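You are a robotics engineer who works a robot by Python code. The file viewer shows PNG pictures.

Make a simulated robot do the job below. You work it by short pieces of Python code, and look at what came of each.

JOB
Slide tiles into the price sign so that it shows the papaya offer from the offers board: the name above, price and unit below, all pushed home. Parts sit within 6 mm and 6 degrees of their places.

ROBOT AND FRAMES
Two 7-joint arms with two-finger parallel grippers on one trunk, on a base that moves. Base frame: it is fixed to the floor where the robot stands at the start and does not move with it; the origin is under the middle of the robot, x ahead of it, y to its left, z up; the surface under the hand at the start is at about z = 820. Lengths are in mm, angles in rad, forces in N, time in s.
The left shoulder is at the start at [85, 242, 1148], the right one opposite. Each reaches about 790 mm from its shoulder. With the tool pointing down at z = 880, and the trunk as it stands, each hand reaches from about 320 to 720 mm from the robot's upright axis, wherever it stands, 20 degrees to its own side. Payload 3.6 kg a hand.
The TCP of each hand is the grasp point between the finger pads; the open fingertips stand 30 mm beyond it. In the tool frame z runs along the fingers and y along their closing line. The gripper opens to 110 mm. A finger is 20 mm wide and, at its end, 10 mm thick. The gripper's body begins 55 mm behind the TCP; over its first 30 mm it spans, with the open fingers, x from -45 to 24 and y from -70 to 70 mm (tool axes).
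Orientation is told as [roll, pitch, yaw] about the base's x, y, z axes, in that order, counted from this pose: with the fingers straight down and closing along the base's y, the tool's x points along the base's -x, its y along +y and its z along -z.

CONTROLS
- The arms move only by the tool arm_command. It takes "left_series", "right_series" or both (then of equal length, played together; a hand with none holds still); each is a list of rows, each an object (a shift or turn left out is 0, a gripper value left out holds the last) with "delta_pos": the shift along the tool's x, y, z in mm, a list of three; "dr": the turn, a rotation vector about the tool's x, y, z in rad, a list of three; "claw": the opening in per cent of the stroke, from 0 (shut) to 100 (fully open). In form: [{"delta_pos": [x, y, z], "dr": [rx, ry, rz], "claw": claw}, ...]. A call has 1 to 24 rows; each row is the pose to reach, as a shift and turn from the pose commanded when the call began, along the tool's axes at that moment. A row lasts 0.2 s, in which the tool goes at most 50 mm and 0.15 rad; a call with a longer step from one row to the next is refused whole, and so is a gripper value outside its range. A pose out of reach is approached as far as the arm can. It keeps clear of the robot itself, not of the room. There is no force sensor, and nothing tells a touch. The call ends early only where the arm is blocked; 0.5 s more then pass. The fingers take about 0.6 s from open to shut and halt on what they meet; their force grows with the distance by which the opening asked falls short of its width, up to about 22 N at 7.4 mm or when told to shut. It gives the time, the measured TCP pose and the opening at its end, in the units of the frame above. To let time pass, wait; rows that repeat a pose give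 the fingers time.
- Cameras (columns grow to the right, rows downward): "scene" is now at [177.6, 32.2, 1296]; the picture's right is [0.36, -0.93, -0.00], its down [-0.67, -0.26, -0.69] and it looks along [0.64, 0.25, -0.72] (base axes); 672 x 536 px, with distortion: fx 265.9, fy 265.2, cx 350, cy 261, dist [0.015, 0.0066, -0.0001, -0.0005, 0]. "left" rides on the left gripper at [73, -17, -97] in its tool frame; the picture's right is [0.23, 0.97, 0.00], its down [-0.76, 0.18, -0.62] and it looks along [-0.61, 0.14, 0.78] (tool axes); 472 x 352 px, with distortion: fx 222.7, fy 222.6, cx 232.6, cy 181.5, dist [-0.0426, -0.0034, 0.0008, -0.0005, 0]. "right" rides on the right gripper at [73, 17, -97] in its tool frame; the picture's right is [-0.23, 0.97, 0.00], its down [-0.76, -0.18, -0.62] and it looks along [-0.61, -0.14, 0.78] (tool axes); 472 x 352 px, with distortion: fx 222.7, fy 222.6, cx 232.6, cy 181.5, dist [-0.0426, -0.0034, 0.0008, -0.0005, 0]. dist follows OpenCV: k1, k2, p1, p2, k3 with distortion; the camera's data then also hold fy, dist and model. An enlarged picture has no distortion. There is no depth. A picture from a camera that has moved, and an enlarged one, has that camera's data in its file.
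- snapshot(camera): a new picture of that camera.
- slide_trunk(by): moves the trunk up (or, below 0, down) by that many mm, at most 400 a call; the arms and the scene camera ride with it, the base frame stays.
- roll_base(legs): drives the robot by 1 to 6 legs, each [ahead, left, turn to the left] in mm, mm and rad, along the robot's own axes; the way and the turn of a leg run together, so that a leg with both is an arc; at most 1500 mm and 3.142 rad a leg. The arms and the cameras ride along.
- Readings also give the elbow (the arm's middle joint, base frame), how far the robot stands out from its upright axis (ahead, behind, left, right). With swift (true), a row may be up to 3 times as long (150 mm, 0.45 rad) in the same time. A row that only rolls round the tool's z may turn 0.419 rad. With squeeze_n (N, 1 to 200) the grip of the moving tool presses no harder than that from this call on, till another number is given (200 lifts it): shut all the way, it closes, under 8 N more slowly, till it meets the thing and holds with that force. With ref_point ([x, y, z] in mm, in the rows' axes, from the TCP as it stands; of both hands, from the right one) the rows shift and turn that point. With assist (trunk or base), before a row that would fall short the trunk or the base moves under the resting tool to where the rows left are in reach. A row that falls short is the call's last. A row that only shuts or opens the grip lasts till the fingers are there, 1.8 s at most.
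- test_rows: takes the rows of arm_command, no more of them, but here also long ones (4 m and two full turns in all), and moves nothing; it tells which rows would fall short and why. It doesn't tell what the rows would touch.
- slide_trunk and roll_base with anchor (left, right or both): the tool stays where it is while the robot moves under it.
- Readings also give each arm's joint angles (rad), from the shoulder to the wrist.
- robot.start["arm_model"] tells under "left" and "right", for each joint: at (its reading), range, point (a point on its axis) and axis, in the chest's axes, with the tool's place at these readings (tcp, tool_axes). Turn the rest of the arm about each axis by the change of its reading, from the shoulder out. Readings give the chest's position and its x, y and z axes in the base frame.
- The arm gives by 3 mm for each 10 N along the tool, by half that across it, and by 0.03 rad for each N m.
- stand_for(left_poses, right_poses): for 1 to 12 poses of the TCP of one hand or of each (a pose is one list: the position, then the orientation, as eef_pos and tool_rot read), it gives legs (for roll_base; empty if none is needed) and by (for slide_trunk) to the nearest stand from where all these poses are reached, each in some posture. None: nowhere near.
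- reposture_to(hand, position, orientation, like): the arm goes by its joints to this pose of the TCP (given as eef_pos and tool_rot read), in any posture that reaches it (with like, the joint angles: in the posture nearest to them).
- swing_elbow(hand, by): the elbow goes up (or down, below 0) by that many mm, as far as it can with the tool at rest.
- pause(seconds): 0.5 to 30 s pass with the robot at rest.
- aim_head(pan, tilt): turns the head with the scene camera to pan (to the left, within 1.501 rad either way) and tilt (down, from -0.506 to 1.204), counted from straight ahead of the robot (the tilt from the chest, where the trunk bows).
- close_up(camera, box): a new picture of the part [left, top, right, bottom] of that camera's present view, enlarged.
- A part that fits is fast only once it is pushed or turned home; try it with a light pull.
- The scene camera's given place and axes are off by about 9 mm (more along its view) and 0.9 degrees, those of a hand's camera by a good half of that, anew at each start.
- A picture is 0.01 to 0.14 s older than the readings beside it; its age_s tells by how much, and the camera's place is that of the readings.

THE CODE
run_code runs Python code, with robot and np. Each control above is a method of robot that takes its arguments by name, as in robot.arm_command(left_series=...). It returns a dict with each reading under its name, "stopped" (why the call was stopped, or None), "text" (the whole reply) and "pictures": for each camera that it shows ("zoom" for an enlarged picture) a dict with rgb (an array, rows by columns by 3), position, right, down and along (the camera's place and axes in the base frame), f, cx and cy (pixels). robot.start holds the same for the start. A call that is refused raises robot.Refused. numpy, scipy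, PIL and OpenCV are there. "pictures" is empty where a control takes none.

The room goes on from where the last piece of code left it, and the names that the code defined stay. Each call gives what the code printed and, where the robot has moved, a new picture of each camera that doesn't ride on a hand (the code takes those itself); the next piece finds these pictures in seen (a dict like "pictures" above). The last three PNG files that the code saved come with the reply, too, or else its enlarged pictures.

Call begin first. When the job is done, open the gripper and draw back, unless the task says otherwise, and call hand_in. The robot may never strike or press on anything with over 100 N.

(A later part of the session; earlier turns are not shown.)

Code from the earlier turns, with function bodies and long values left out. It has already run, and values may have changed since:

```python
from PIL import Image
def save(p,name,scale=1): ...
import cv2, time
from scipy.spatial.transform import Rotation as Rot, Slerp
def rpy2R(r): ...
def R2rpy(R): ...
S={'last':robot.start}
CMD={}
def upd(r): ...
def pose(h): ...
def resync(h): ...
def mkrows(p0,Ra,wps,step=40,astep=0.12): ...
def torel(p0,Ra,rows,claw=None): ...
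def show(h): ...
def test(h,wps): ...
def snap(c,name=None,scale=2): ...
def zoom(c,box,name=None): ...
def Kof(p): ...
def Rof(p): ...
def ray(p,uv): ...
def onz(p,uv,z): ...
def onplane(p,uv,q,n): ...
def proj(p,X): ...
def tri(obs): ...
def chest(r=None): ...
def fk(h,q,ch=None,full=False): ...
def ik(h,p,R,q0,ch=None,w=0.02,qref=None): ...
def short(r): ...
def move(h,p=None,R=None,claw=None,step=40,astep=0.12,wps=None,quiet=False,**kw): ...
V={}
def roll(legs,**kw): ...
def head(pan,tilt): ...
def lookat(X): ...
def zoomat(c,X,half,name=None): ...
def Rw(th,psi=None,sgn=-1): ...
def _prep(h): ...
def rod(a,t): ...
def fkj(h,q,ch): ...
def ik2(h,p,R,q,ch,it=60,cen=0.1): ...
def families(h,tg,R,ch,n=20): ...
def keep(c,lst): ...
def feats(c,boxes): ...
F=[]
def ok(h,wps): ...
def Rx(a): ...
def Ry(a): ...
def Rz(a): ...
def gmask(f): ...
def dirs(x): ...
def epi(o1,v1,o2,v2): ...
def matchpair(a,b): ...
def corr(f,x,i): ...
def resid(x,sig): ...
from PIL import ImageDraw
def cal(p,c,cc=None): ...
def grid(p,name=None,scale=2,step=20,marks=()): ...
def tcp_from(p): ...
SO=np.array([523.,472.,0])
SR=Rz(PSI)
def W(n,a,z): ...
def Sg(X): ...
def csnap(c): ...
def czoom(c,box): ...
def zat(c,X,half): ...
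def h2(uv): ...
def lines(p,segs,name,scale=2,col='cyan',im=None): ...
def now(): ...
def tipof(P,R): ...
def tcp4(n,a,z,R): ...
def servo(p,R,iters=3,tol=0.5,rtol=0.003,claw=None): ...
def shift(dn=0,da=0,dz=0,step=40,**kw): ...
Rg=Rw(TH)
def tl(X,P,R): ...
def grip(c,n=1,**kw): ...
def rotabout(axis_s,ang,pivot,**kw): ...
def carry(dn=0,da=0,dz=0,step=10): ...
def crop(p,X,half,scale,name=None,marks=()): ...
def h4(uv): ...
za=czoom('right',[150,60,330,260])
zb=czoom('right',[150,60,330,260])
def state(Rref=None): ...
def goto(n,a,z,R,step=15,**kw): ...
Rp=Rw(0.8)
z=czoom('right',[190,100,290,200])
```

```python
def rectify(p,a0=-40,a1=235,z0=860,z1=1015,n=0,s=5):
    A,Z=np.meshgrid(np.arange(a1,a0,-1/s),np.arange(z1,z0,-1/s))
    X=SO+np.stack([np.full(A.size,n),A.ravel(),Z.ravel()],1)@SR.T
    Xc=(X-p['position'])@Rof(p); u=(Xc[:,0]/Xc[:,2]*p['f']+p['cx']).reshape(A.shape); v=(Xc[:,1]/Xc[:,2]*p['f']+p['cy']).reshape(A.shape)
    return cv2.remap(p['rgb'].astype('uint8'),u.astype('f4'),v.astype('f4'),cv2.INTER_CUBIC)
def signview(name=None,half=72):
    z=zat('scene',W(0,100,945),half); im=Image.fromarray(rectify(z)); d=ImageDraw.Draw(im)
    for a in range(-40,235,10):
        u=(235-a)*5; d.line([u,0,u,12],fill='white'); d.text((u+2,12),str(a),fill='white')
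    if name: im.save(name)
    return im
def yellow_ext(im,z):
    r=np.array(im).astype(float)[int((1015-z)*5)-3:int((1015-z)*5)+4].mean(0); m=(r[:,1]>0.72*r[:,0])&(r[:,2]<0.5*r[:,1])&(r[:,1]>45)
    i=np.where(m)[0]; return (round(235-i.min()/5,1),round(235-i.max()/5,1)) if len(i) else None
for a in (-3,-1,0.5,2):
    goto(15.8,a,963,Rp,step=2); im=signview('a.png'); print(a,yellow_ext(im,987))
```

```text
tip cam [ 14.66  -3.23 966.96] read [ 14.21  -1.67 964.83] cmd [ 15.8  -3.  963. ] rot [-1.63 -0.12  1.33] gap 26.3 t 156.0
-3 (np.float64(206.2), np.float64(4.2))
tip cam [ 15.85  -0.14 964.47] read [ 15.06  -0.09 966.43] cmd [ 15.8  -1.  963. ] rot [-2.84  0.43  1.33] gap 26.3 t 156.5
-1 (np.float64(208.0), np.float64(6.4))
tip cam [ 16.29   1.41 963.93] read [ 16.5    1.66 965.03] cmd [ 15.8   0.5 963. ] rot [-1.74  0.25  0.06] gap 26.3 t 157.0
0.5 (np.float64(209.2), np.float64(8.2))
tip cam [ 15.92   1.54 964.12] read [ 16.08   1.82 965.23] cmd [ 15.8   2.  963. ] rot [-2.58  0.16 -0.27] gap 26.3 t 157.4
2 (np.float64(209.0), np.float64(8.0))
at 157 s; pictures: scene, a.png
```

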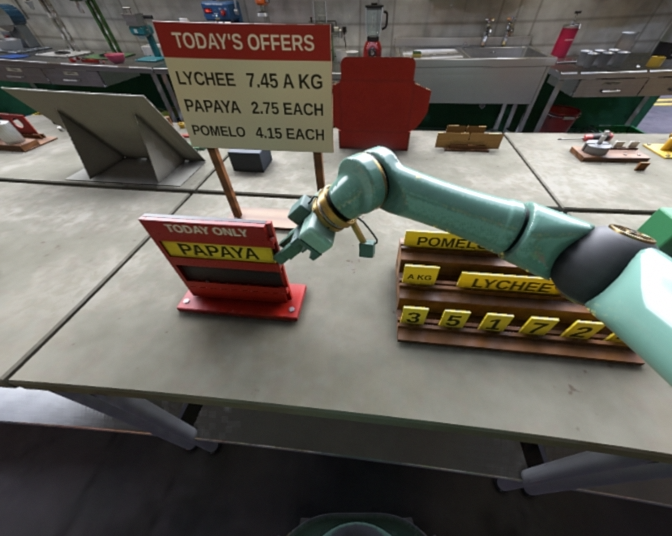

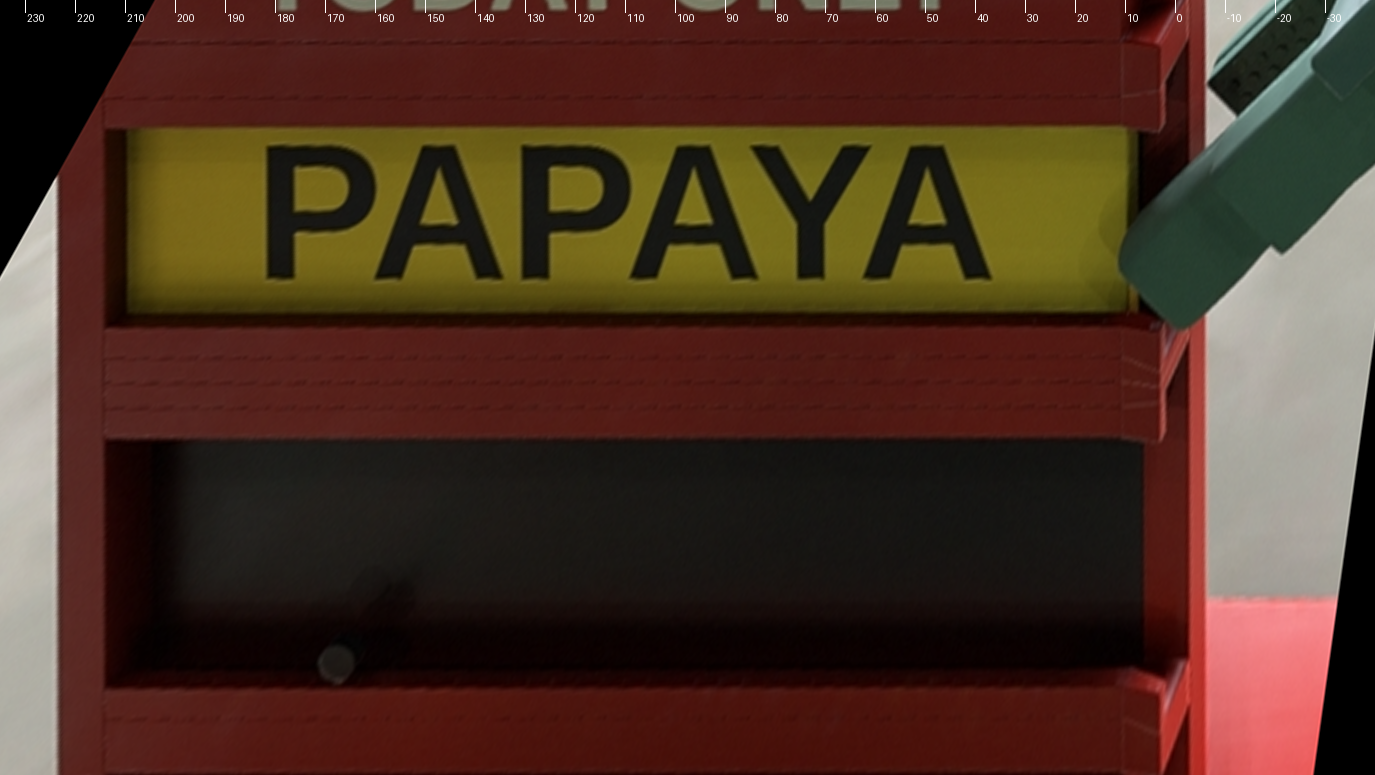

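```python
goto(15.8,-40,963,Rp,step=10)
f=F[0]['full']; pc=cal(f,'right'); Pq,Rq=tcp_from(f)
for uv in [(820,493),(88,583)]: print('body corner',tl(onplane(pc,h2(uv),Pq-55*Rq[:,2],Rq[:,2]),Pq,Rq))
ND=-28.3
wps=[(tcp4(0,-80,985,Rg),Rg),(tcp4(ND,-300,985,Rg),Rg),(tcp4(ND,-576.5,960,Rg),Rg),(tcp4(ND,-576.5,900,Rg),Rg)]
assert ok('right',wps); move('right',wps=wps,step=30,claw=18); 
head(-0.75,0.85); state()
z=czoom('right',[170,60,330,220]); V['h1']=z; V['h1']['tool']=now(); grid(z,'a.png')
z=zat('scene',W(-28,-570,890),56); V['h1s']=z; grid(z,'b.png')
```

```text
tip cam [ 15.41 -39.18 965.48] read [ 14.29 -38.6  965.28] cmd [ 15.8 -40.  963. ] rot [-0.21 -1.62 -2.22] gap 26.3 t 158.8
body corner [ 24.3   54.94 -55.  ]
body corner [ 25.81 -54.41 -55.  ]
right [438.3, -109.2, 928.4] [0.002, -0.457, 1.47] gap 19.5 t 163.8 stopped None
tip cam [ -26.44 -574.45  900.31] read [ -27.9  -573.38  901.85] cmd [ -28.3 -576.5  900. ] rot [ 6.69 -0.05 -1.33] gap 19.5 t 165.3
at 165 s; pictures: scene, a.png, b.png
```

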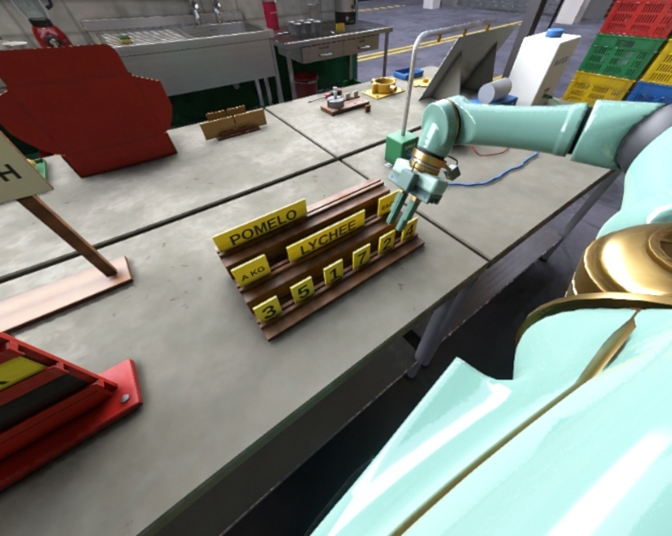

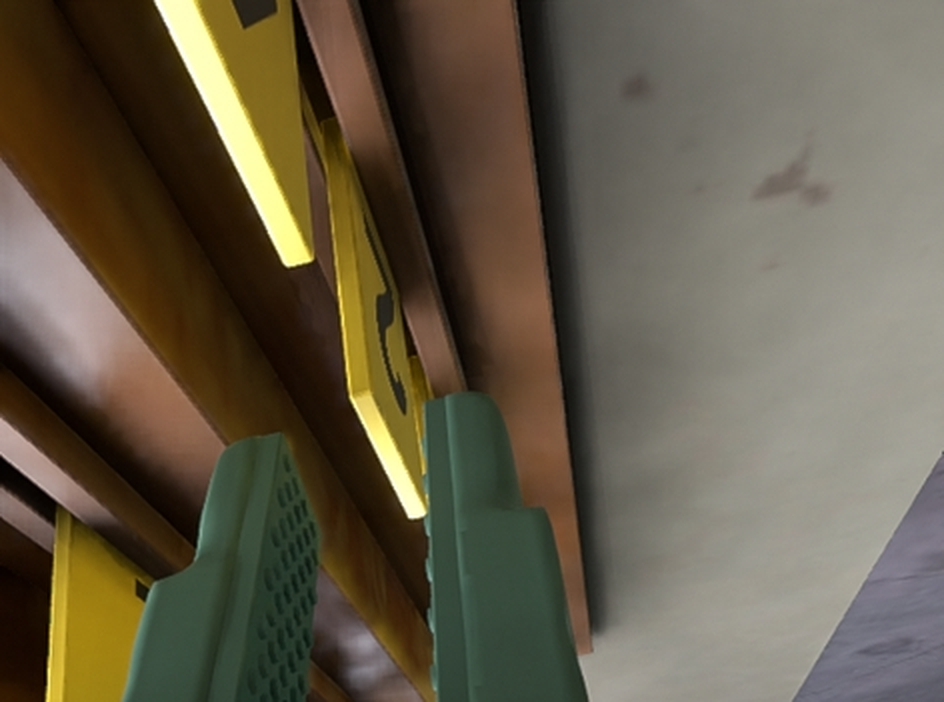

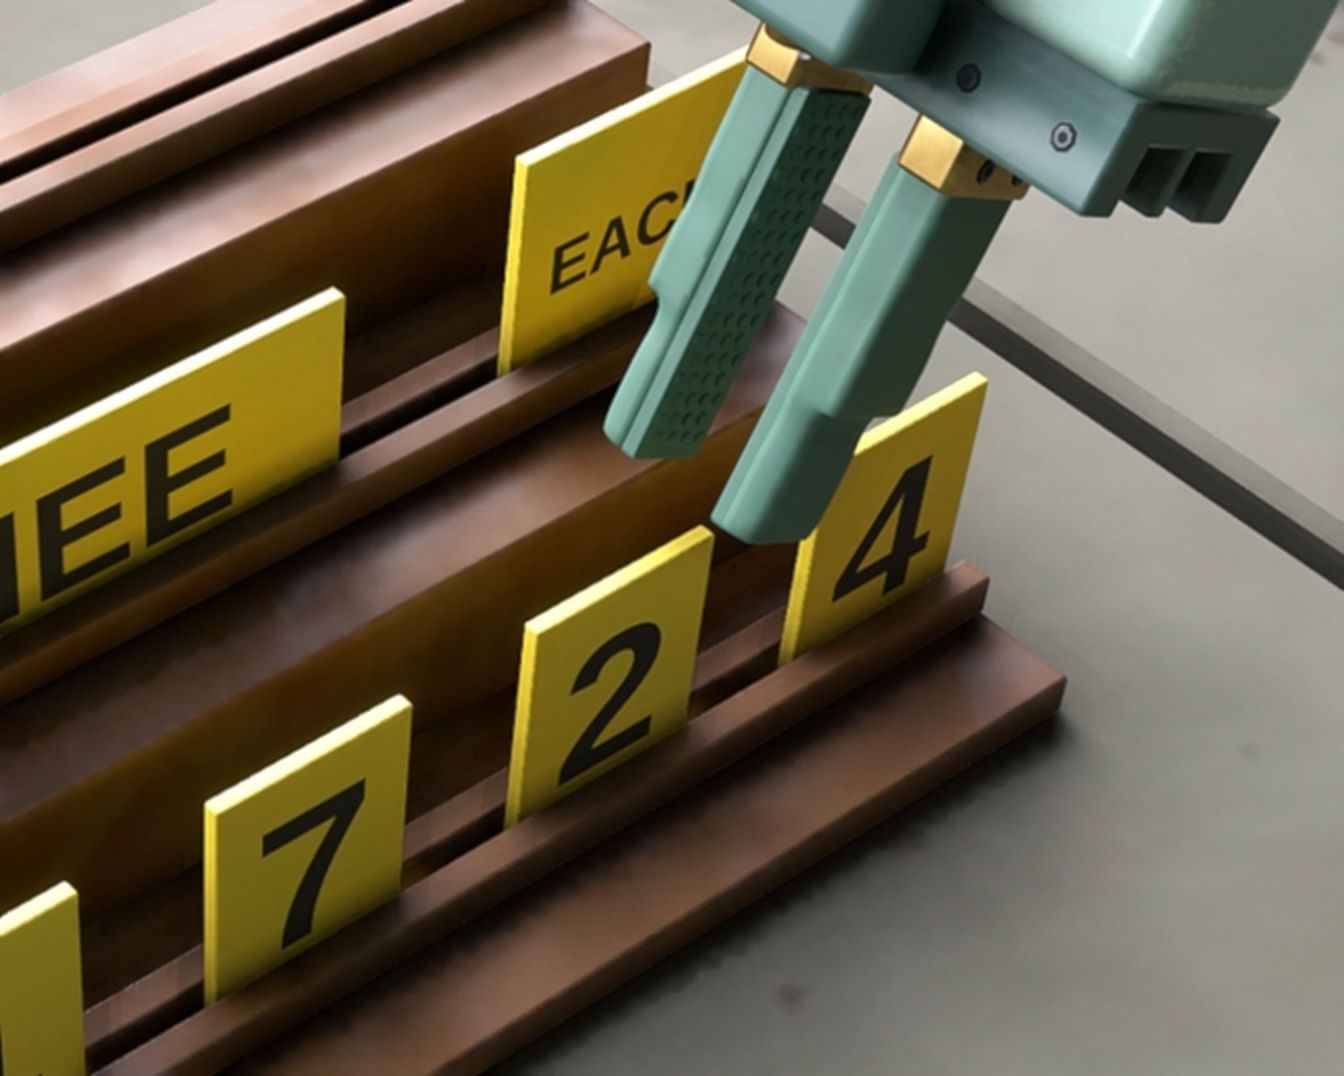

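```python
for uv in [(350,394),(367,390),(321,122),(336,119)]: print(Sg(onplane(V['h1'],h2(uv),W(0,-578.7,0),SR[:,1])))
goto(ND-0.3,-577,855.5,Rg,step=10)
z=czoom('right',[170,60,330,220]); V['h2']=z; V['h2']['tool']=now(); grid(z,'a.png')
z=zat('scene',W(-28,-570,880),56); V['h2s']=z; grid(z,'b.png')
```

```text
[ -24.99 -578.7   886.98]
[ -27.68 -578.7   886.94]
[ -24.99 -578.7   828.54]
[ -27.76 -578.7   828.79]
tip cam [ -27.77 -575.79  854.52] read [ -27.84 -575.62  856.78] cmd [ -28.6 -577.   855.5] rot [ 6.01  0.52 -2.93] gap 19.5 t 166.6
at 167 s; pictures: scene, a.png, b.png
```

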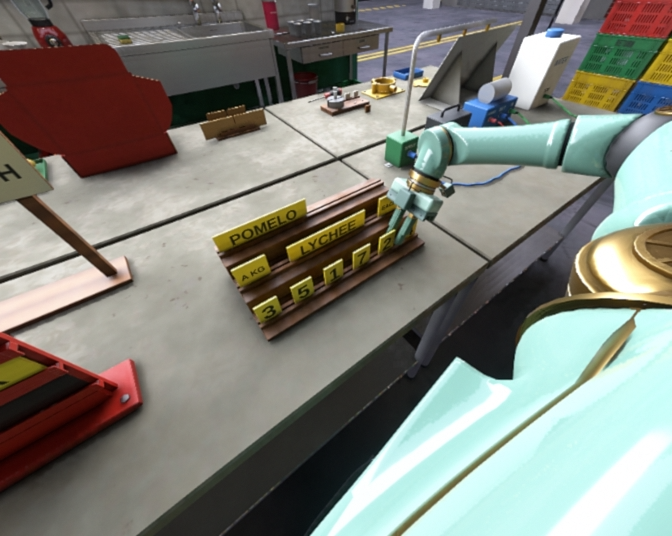

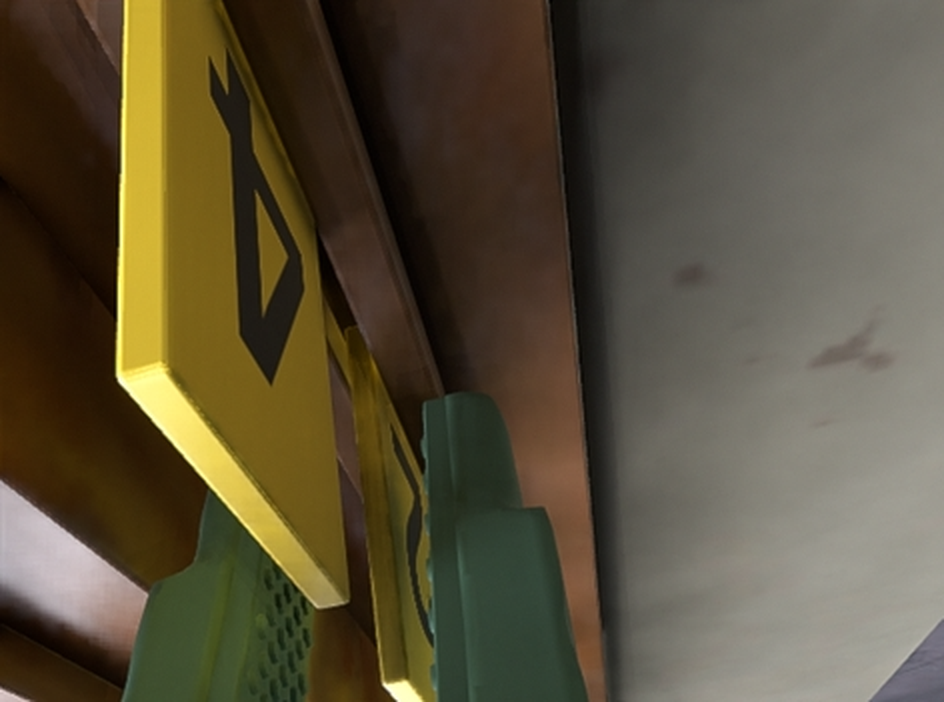

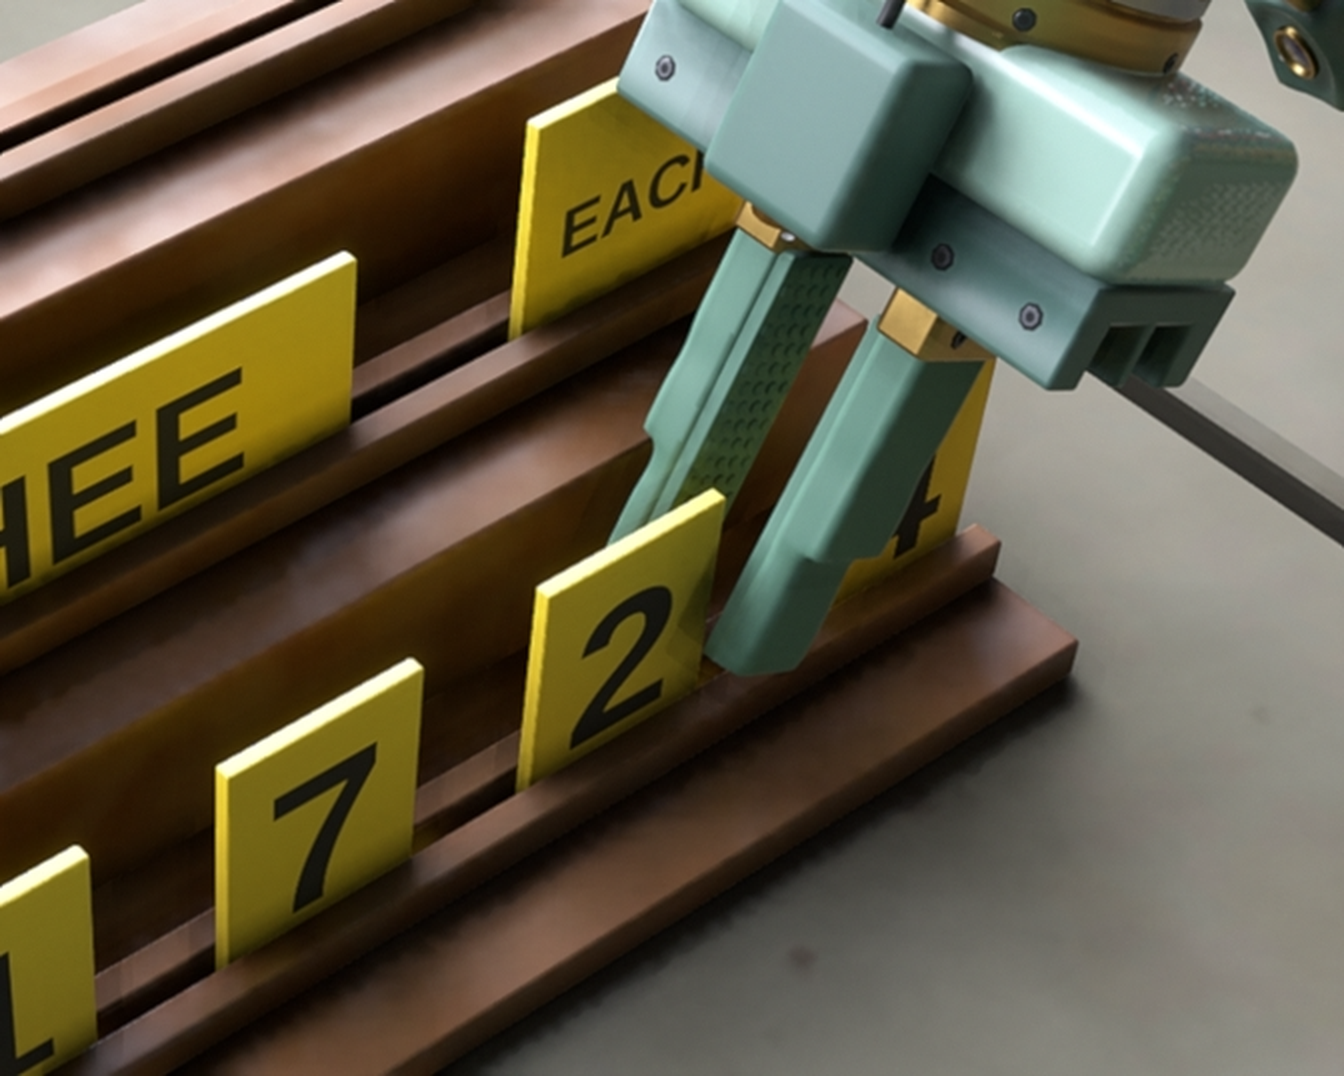

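```python
P,R=V['h2']['tool']
ys=[]
for uv in [(384,685),(407,680),(346,329),(358,326)]:
    X=onplane(V['h2'],h2(uv),W(0,-578.7,0),SR[:,1]); print(Sg(X),tl(X,P,R)); ys.append(tl(X,P,R)[1])
print(np.mean(ys))
for uv in [(316,608),(348,603)]:
    X=onplane(V['h2'],h2(uv),W(0,-608.6,0),SR[:,1]); print('4TL',Sg(X),tl(X,P,R))
off=-(np.mean(ys)+0.25); assert abs(off)<1.5
if abs(off)>0.3: shift(dn=off)
grip(0,3)
carry(dz=4,step=2)
za=czoom('right',[170,60,330,220])
upd(robot.pause(seconds=2)); show('right')
z=zat('scene',W(-28,-570,880),56); grid(z,'b.png'); grid(za,'a.png')
```

```text
[ -26.45 -578.7   886.87] [-11.64  -1.32  -0.33]
[ -29.61 -578.7   886.73] [-11.57   1.84  -0.21]
[ -26.55 -578.7   827.9 ] [14.33 -1.25 52.61]
[ -28.54 -578.7   827.86] [14.35  0.74 52.64]
0.0038334003466857502
4TL [ -26.13 -608.6   886.57] [ 15.34  -1.72 -13.23]
4TL [ -29.62 -608.6   886.69] [ 15.3    1.76 -13.33]
right [438.2, -111.5, 883.6] [0.002, -0.455, 1.472] gap 2.8 t 167.6 stopped None
tip [ -26.75 -577.11  859.71] read [ -27.15 -575.81  860.25] cmd [ -28.6 -577.   859.5] rot [ 5.49  2.78 -2.76] gap 2.8 t 168.3
right [439.0, -111.6, 887.3] [0.003, -0.455, 1.472] gap 2.8 t 170.3 stopped None
at 170 s; pictures: scene, b.png, a.png
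```

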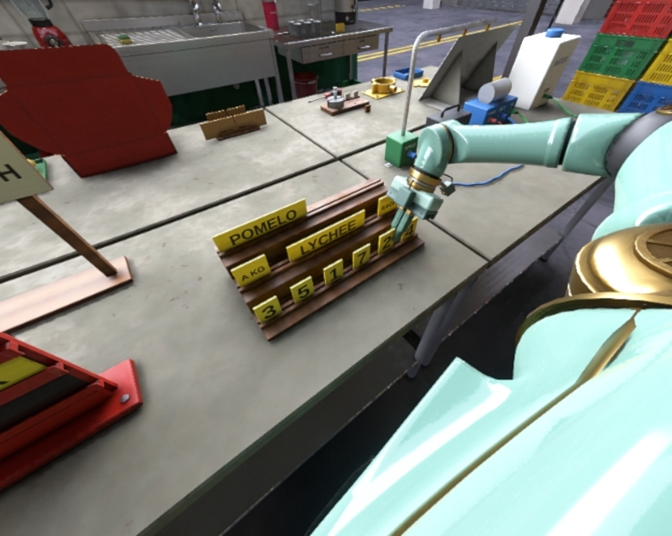

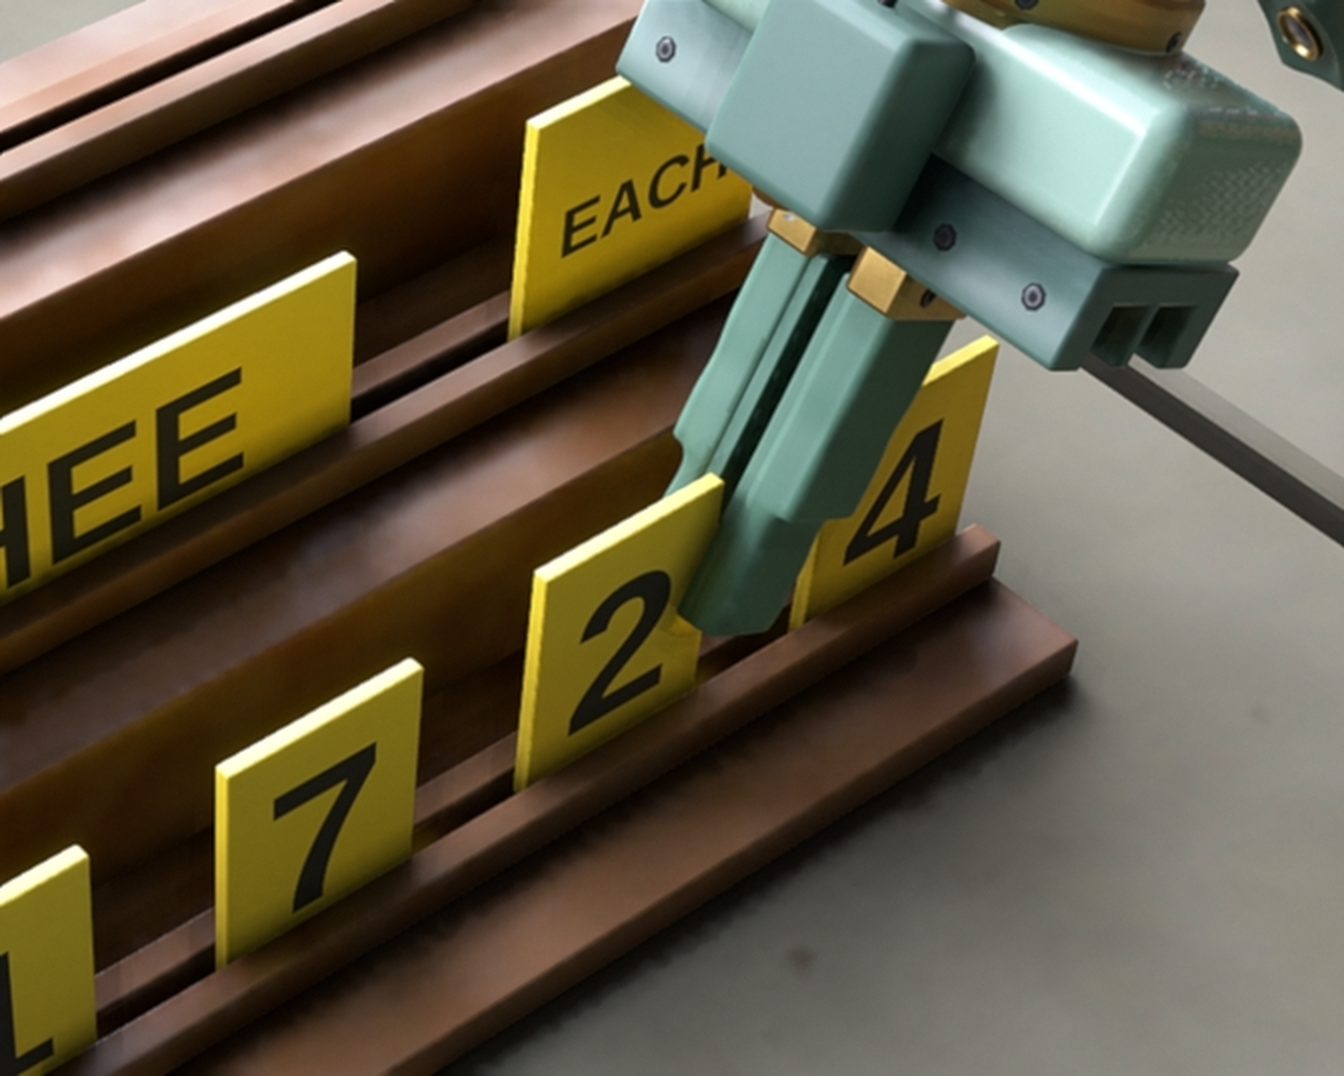

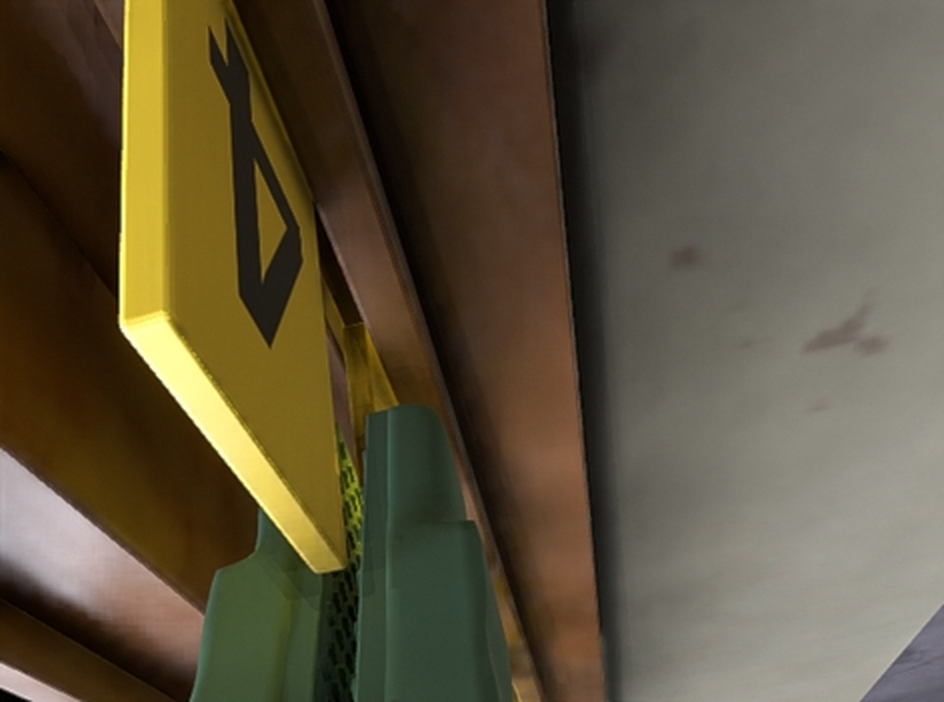

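```python
def carryto(n,a,z,step=10):
    c=Sg(tipof(*CMD['right'])); return carry(n-c[0],a-c[1],z-c[2],step)
carry(dz=16,step=4); carryto(-28.6,-577,922,8)
carryto(-5,-570,922,6)
za=czoom('right',[170,60,330,220])
carryto(-5,-380,922); carryto(-2,-200,922)
head(0.0,0.8)
carryto(1.0,-75,905.0); carryto(1.0,-50,905.0,6)
ML=[W(6.3,1,874.8),W(-3,1,874.8),W(6.3,1,940.5),W(-3,1,940.5),W(-4.8,1,932.8),W(-4.8,1,883)]
z=zat('scene',W(0,-10,910),56); V['j1']=crop(z,W(0,-15,908),140,4,'a.png',marks=[(ML,'cyan')])
zb=czoom('right',[170,60,330,220]); V['j1r']=zb; V['j1r']['tool']=now(); Image.fromarray(np.hstack([np.array(grid(za)),np.array(grid(zb))])).save('b.png')
```

```text
tip [ -28.56 -577.08  876.3 ] read [ -29.3  -576.12  877.15] cmd [ -28.6 -577.   875.5] rot [ 5.83  0.1  -2.63] gap 2.8 t 171.7
tip [ -26.9  -576.14  920.12] read [ -28.69 -576.16  921.05] cmd [ -28.6 -577.   922. ] rot [ 6.77  0.01 -2.83] gap 2.8 t 173.5
tip [  -3.75 -568.65  920.35] read [  -5.27 -569.06  922.55] cmd [  -5. -570.  922.] rot [ 5.45  0.32 -2.03] gap 2.8 t 174.8
tip [  -4.96 -379.5   920.9 ] read [  -6.33 -379.57  920.65] cmd [  -5. -380.  922.] rot [ 6.86  1.66 -3.83] gap 2.8 t 179.0
tip [  -1.11 -200.02  923.14] read [  -2.67 -198.27  922.75] cmd [  -2. -200.  922.] rot [ 5.64  2.21 -1.9 ] gap 2.8 t 183.1
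tip [  0.75 -75.26 905.3 ] read [  0.41 -74.39 906.05] cmd [  1. -75. 905.] rot [ 4.93 -0.67 -2.77] gap 2.8 t 187.8
tip [  2.15 -48.88 905.5 ] read [  1.   -49.11 906.85] cmd [  1. -50. 905.] rot [ 5.99  1.14 -1.82] gap 2.8 t 189.2
at 189 s; pictures: scene, a.png, b.png
```

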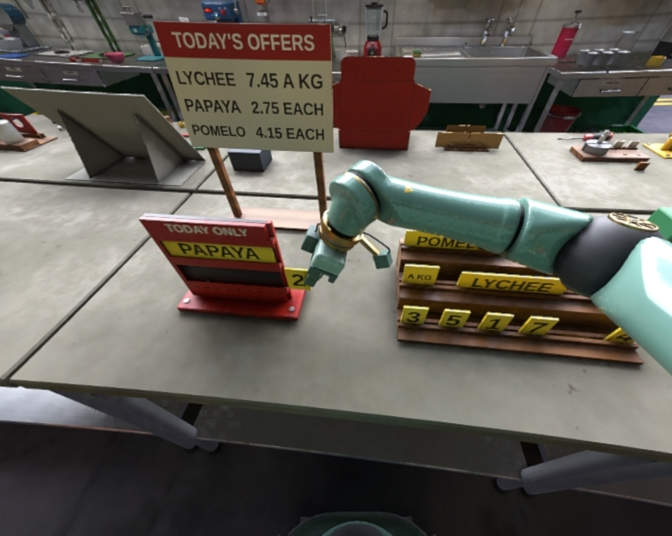

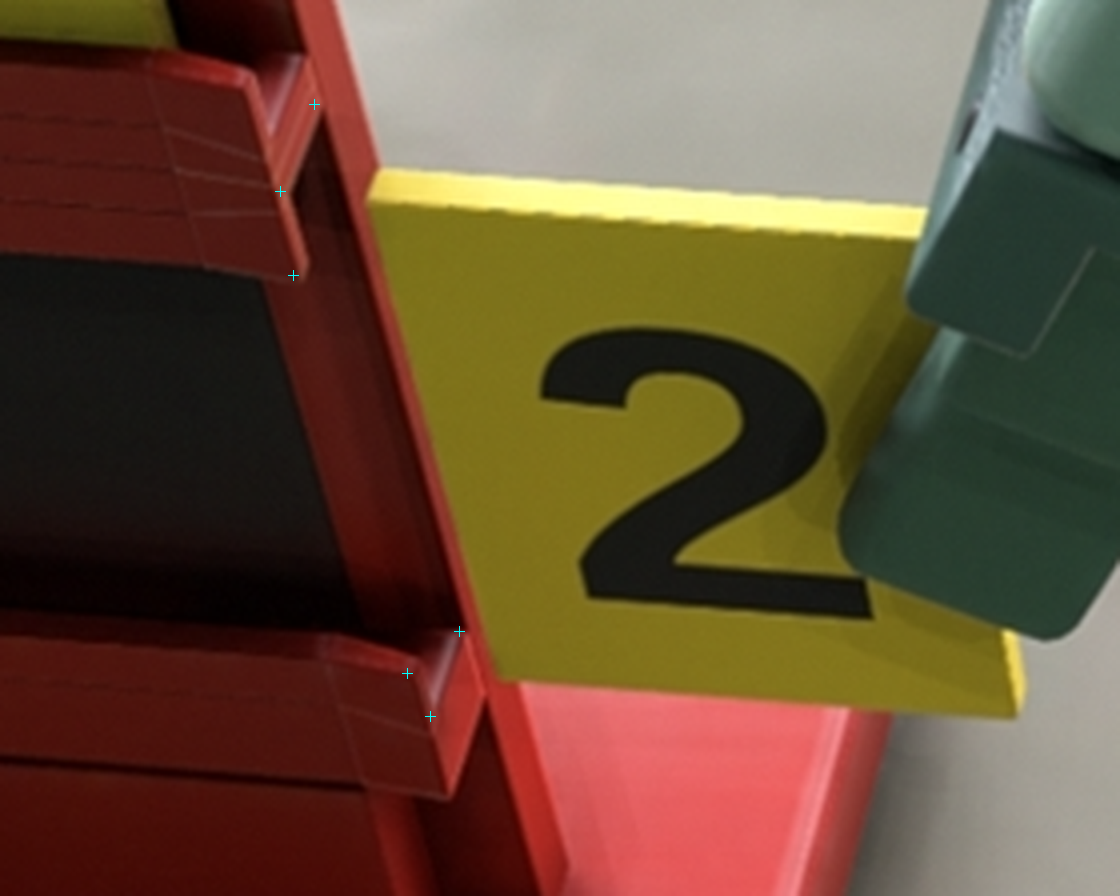

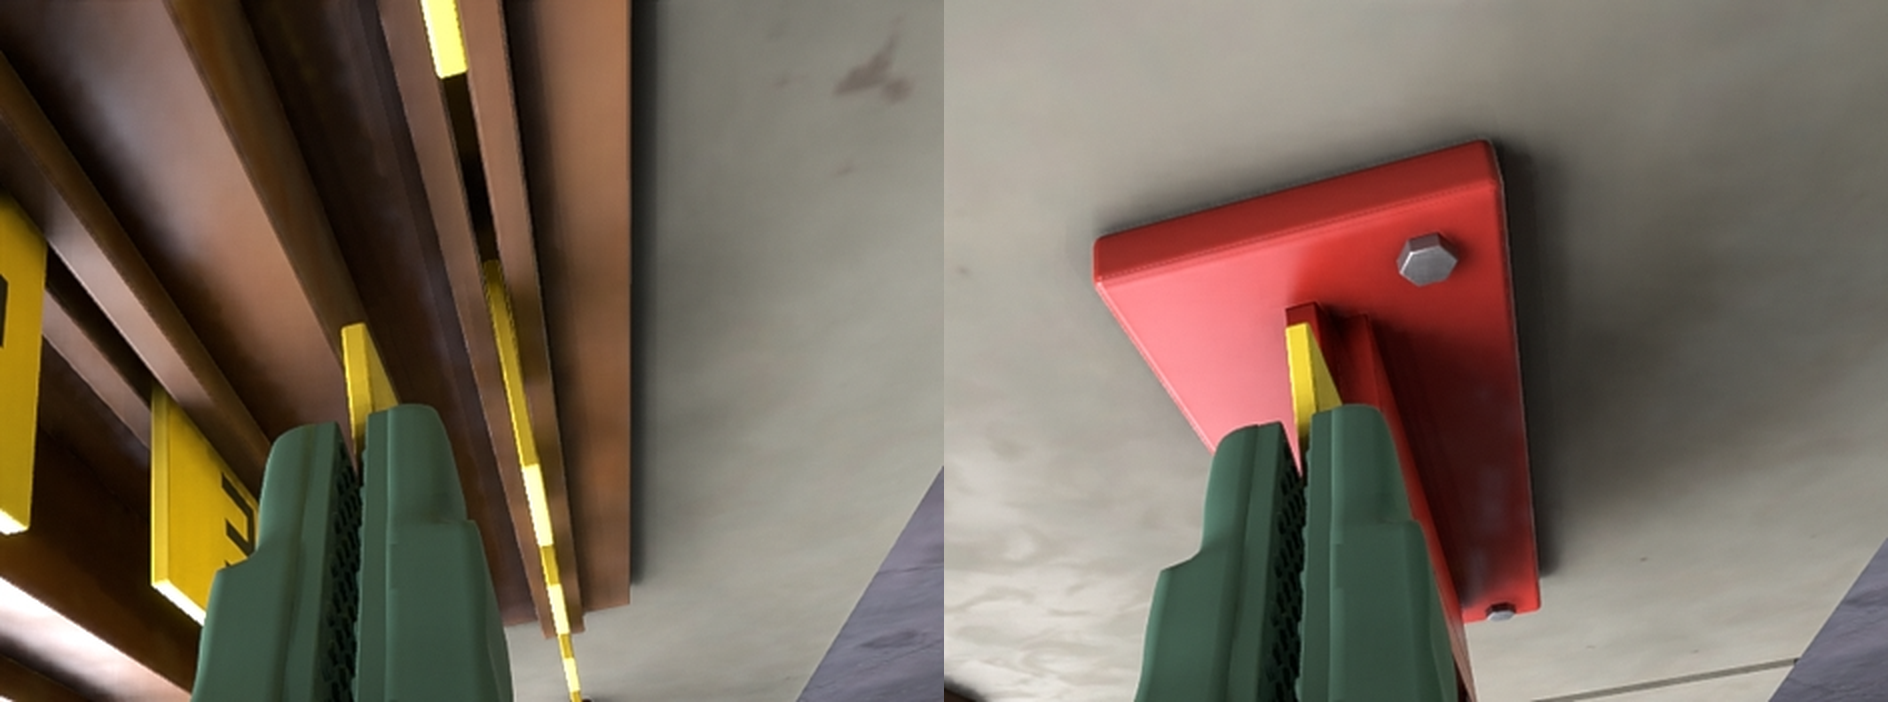

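```python
def meas(q,items):
    for nm,uv,n in items: print(nm,Sg(onplane(q,h4(uv),W(n,0,0),SR[:,0])))
meas(V['j1'],[('TLf',(369,203),0),('BLf',(498,678),0),('BRf',(1017,718),0),('ceil back 940.5',(322,107),6.3),('floor back 874.8',(466,630),6.3),('floor front 874.8',(436,714),-3),('lip top 932.8',(299,281),-4.8),('finger corner',(838,520),-6)])
P,R=V['j1r']['tool']
for uv in [(1286-944,326),(1308-944,322)]: print(tl(onplane(V['j1r'],h2(uv),P+14.3*R[:,0],R[:,0]),P,R))
```

```text
TLf [ -0.    -4.41 936.51]
BLf [ -0.    -4.4  876.97]
BRf [ -0.   -49.11 877.06]
ceil back 940.5 [  6.3    0.41 940.3 ]
floor back 874.8 [  6.3    0.42 875.04]
floor front 874.8 [ -3.     0.47 875.27]
lip top 932.8 [ -4.8    0.66 932.19]
finger corner [ -6.   -39.41 909.16]
[14.3  -1.98 54.08]
[14.3   1.69 53.69]
at 189 s; pictures: none, as the robot has not moved
```

```python
carry(dn=0.3,dz=0.5,step=2)
carry(da=18,step=2.5)
za=czoom('right',[170,60,330,220])
carry(da=19,step=2.5)
z=zat('scene',W(0,5,910),56); V['j2']=crop(z,W(0,10,908),140,4,'a.png',marks=[(ML,'cyan')])
zb=czoom('right',[170,60,330,220]); Image.fromarray(np.hstack([np.array(grid(za)),np.array(grid(zb))])).save('b.png')
```

```text
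tip [  2.3  -48.23 906.38] read [  2.09 -46.89 906.75] cmd [  1.3 -50.  905.5] rot [ 6.46 -0.09 -1.86] gap 2.8 t 189.8
tip [  1.89 -31.57 906.8 ] read [  2.18 -30.21 907.55] cmd [  1.3 -32.  905.5] rot [ 4.14  0.05 -1.31] gap 2.8 t 191.7
tip [  1.39 -12.88 907.72] read [  1.51 -11.98 907.25] cmd [  1.3 -13.  905.5] rot [ 5.94 -0.08 -1.24] gap 2.8 t 193.6
at 194 s; pictures: scene, a.png, b.png
```

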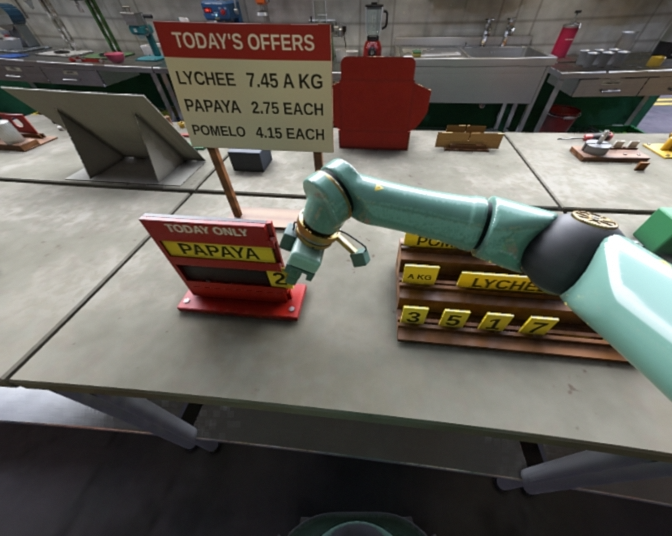

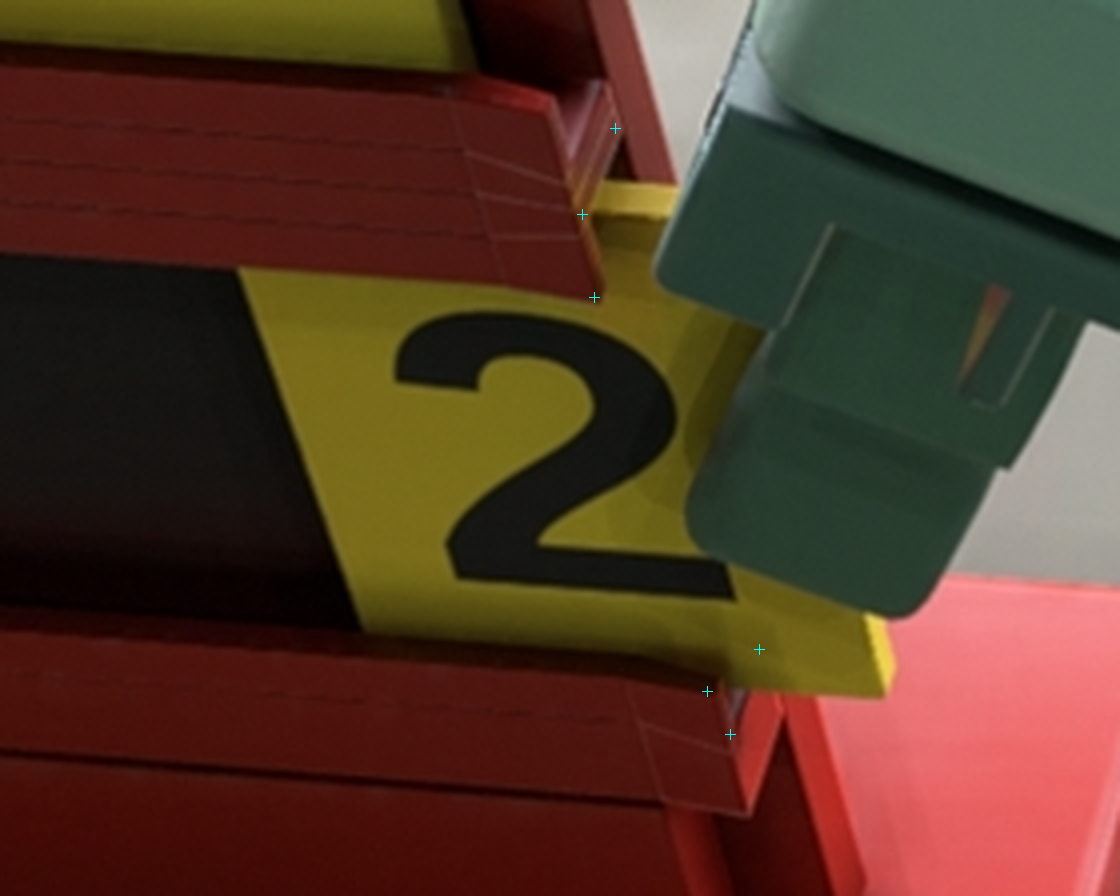

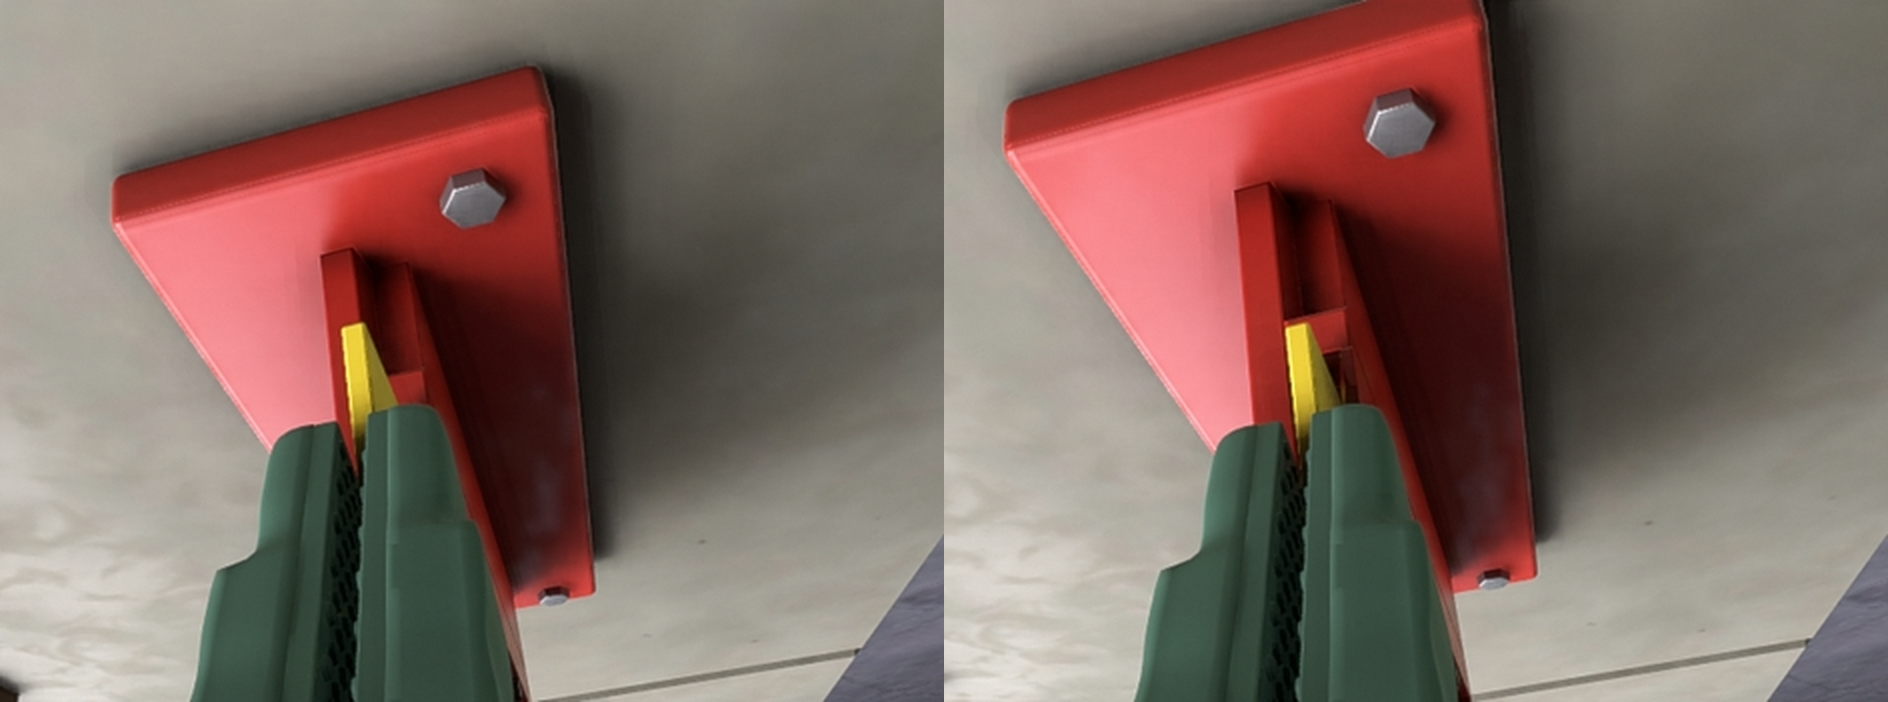

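```python
grip(24,3)
shift(da=-22,step=8)
im=signview(); a1=np.array(im)
goto(16.5,-34,899,Rp,astep=0.08)
goto(16.2,-12,899,Rp,step=3)
goto(15.8,5,899,Rp,step=3)
im=signview(); print(yellow_ext(im,925))
Image.fromarray(np.vstack([a1[350:],np.array(im)])).save('a.png')
```

```text
right [521.5, 447.3, 934.0] [0.002, -0.455, 1.472] gap 26.8 t 194.6 stopped None
right [520.2, 423.9, 934.3] [0.002, -0.455, 1.472] gap 26.8 t 195.6 stopped None
tip cam [ 17.5  -33.55 899.84] read [ 16.77 -32.7  900.12] cmd [ 16.5 -34.  899. ] rot [-0.14 -4.42 -1.72] gap 26.8 t 196.9
tip cam [ 17.5  -11.83 898.83] read [ 16.62 -11.03 899.7 ] cmd [ 16.2 -12.  899. ] rot [ 0.03 -2.23 -1.62] gap 26.8 t 198.7
tip cam [ 16.68   5.53 898.56] read [ 14.62   6.16 900.6 ] cmd [ 15.8   5.  899. ] rot [-0.05 -5.03 -2.77] gap 26.8 t 200.2
(np.float64(58.8), np.float64(13.4))
at 200 s; pictures: scene, a.png
```

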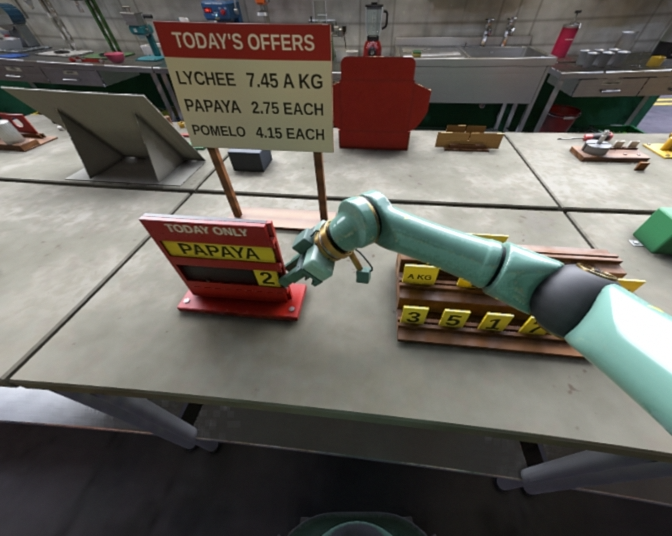

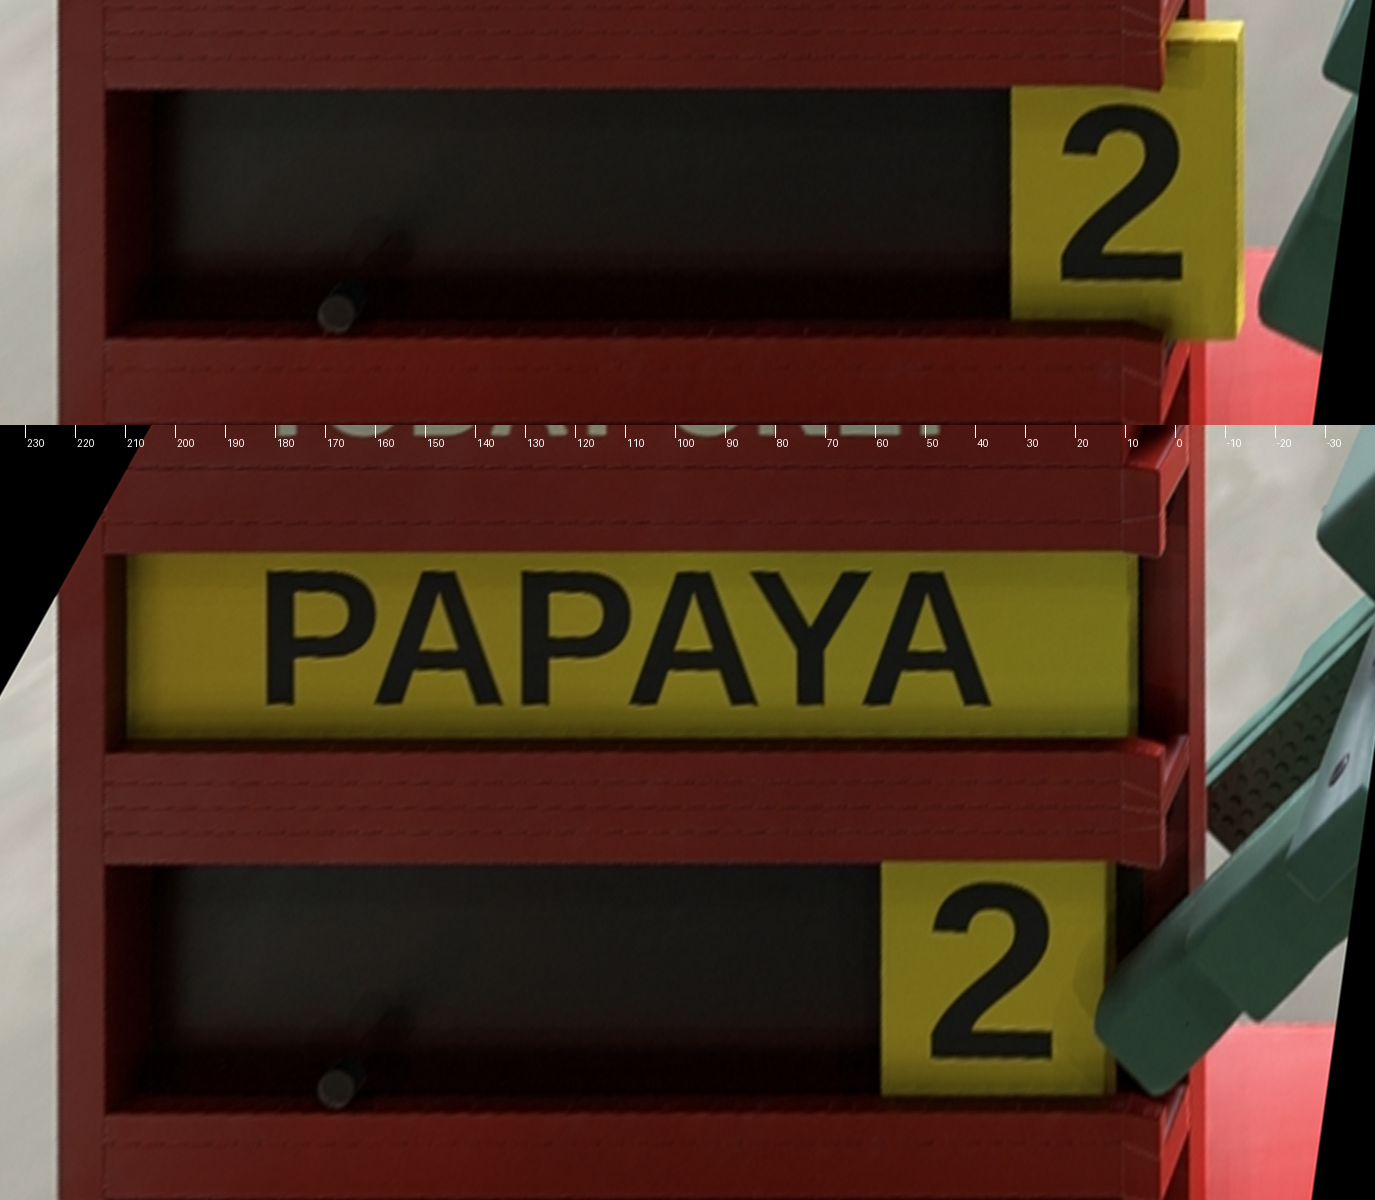

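```python
def approach(n,a,ztop,zt,key):
    goto(15.8,-35,899,Rp,step=10)
    wps=[(tcp4(0,-70,970,Rg),Rg),(tcp4(n,-200,970,Rg),Rg),(tcp4(n,a,970,Rg),Rg),(tcp4(n,a,ztop+13,Rg),Rg)]
    assert ok('right',wps); move('right',wps=wps,step=30,claw=18)
    head(-0.7,0.85); state()
    goto(n,a,zt,Rg,step=10)
    z=czoom('right',[170,70,330,230]); V[key]=z; z['tool']=now(); grid(z,'a.png')
    z=zat('scene',W(n,a+8,ztop-7),56); V[key+'s']=z; grid(z,'b.png')
approach(-28.6,-502,887,855.5,'k1')
```

```text
tip cam [ 17.36 -34.31 899.09] read [ 15.75 -34.71 901.12] cmd [ 15.8 -35.  899. ] rot [ 0.3  -3.71 -3.92] gap 26.8 t 201.5
right [445.7, -37.7, 926.1] [-0.001, -0.452, 1.477] gap 19.7 t 206.3 stopped None
tip cam [ -26.89 -502.04  898.93] read [ -28.59 -501.68  899.01] cmd [ -28.6 -502.   900. ] rot [ 0.87 -1.96  2.41] gap 19.7 t 207.7
tip cam [ -28.51 -502.39  855.27] read [ -29.01 -501.82  855.81] cmd [ -28.6 -502.   855.5] rot [ 0.53 -0.62  3.54] gap 19.7 t 209.2
at 209 s; pictures: scene, a.png, b.png
```

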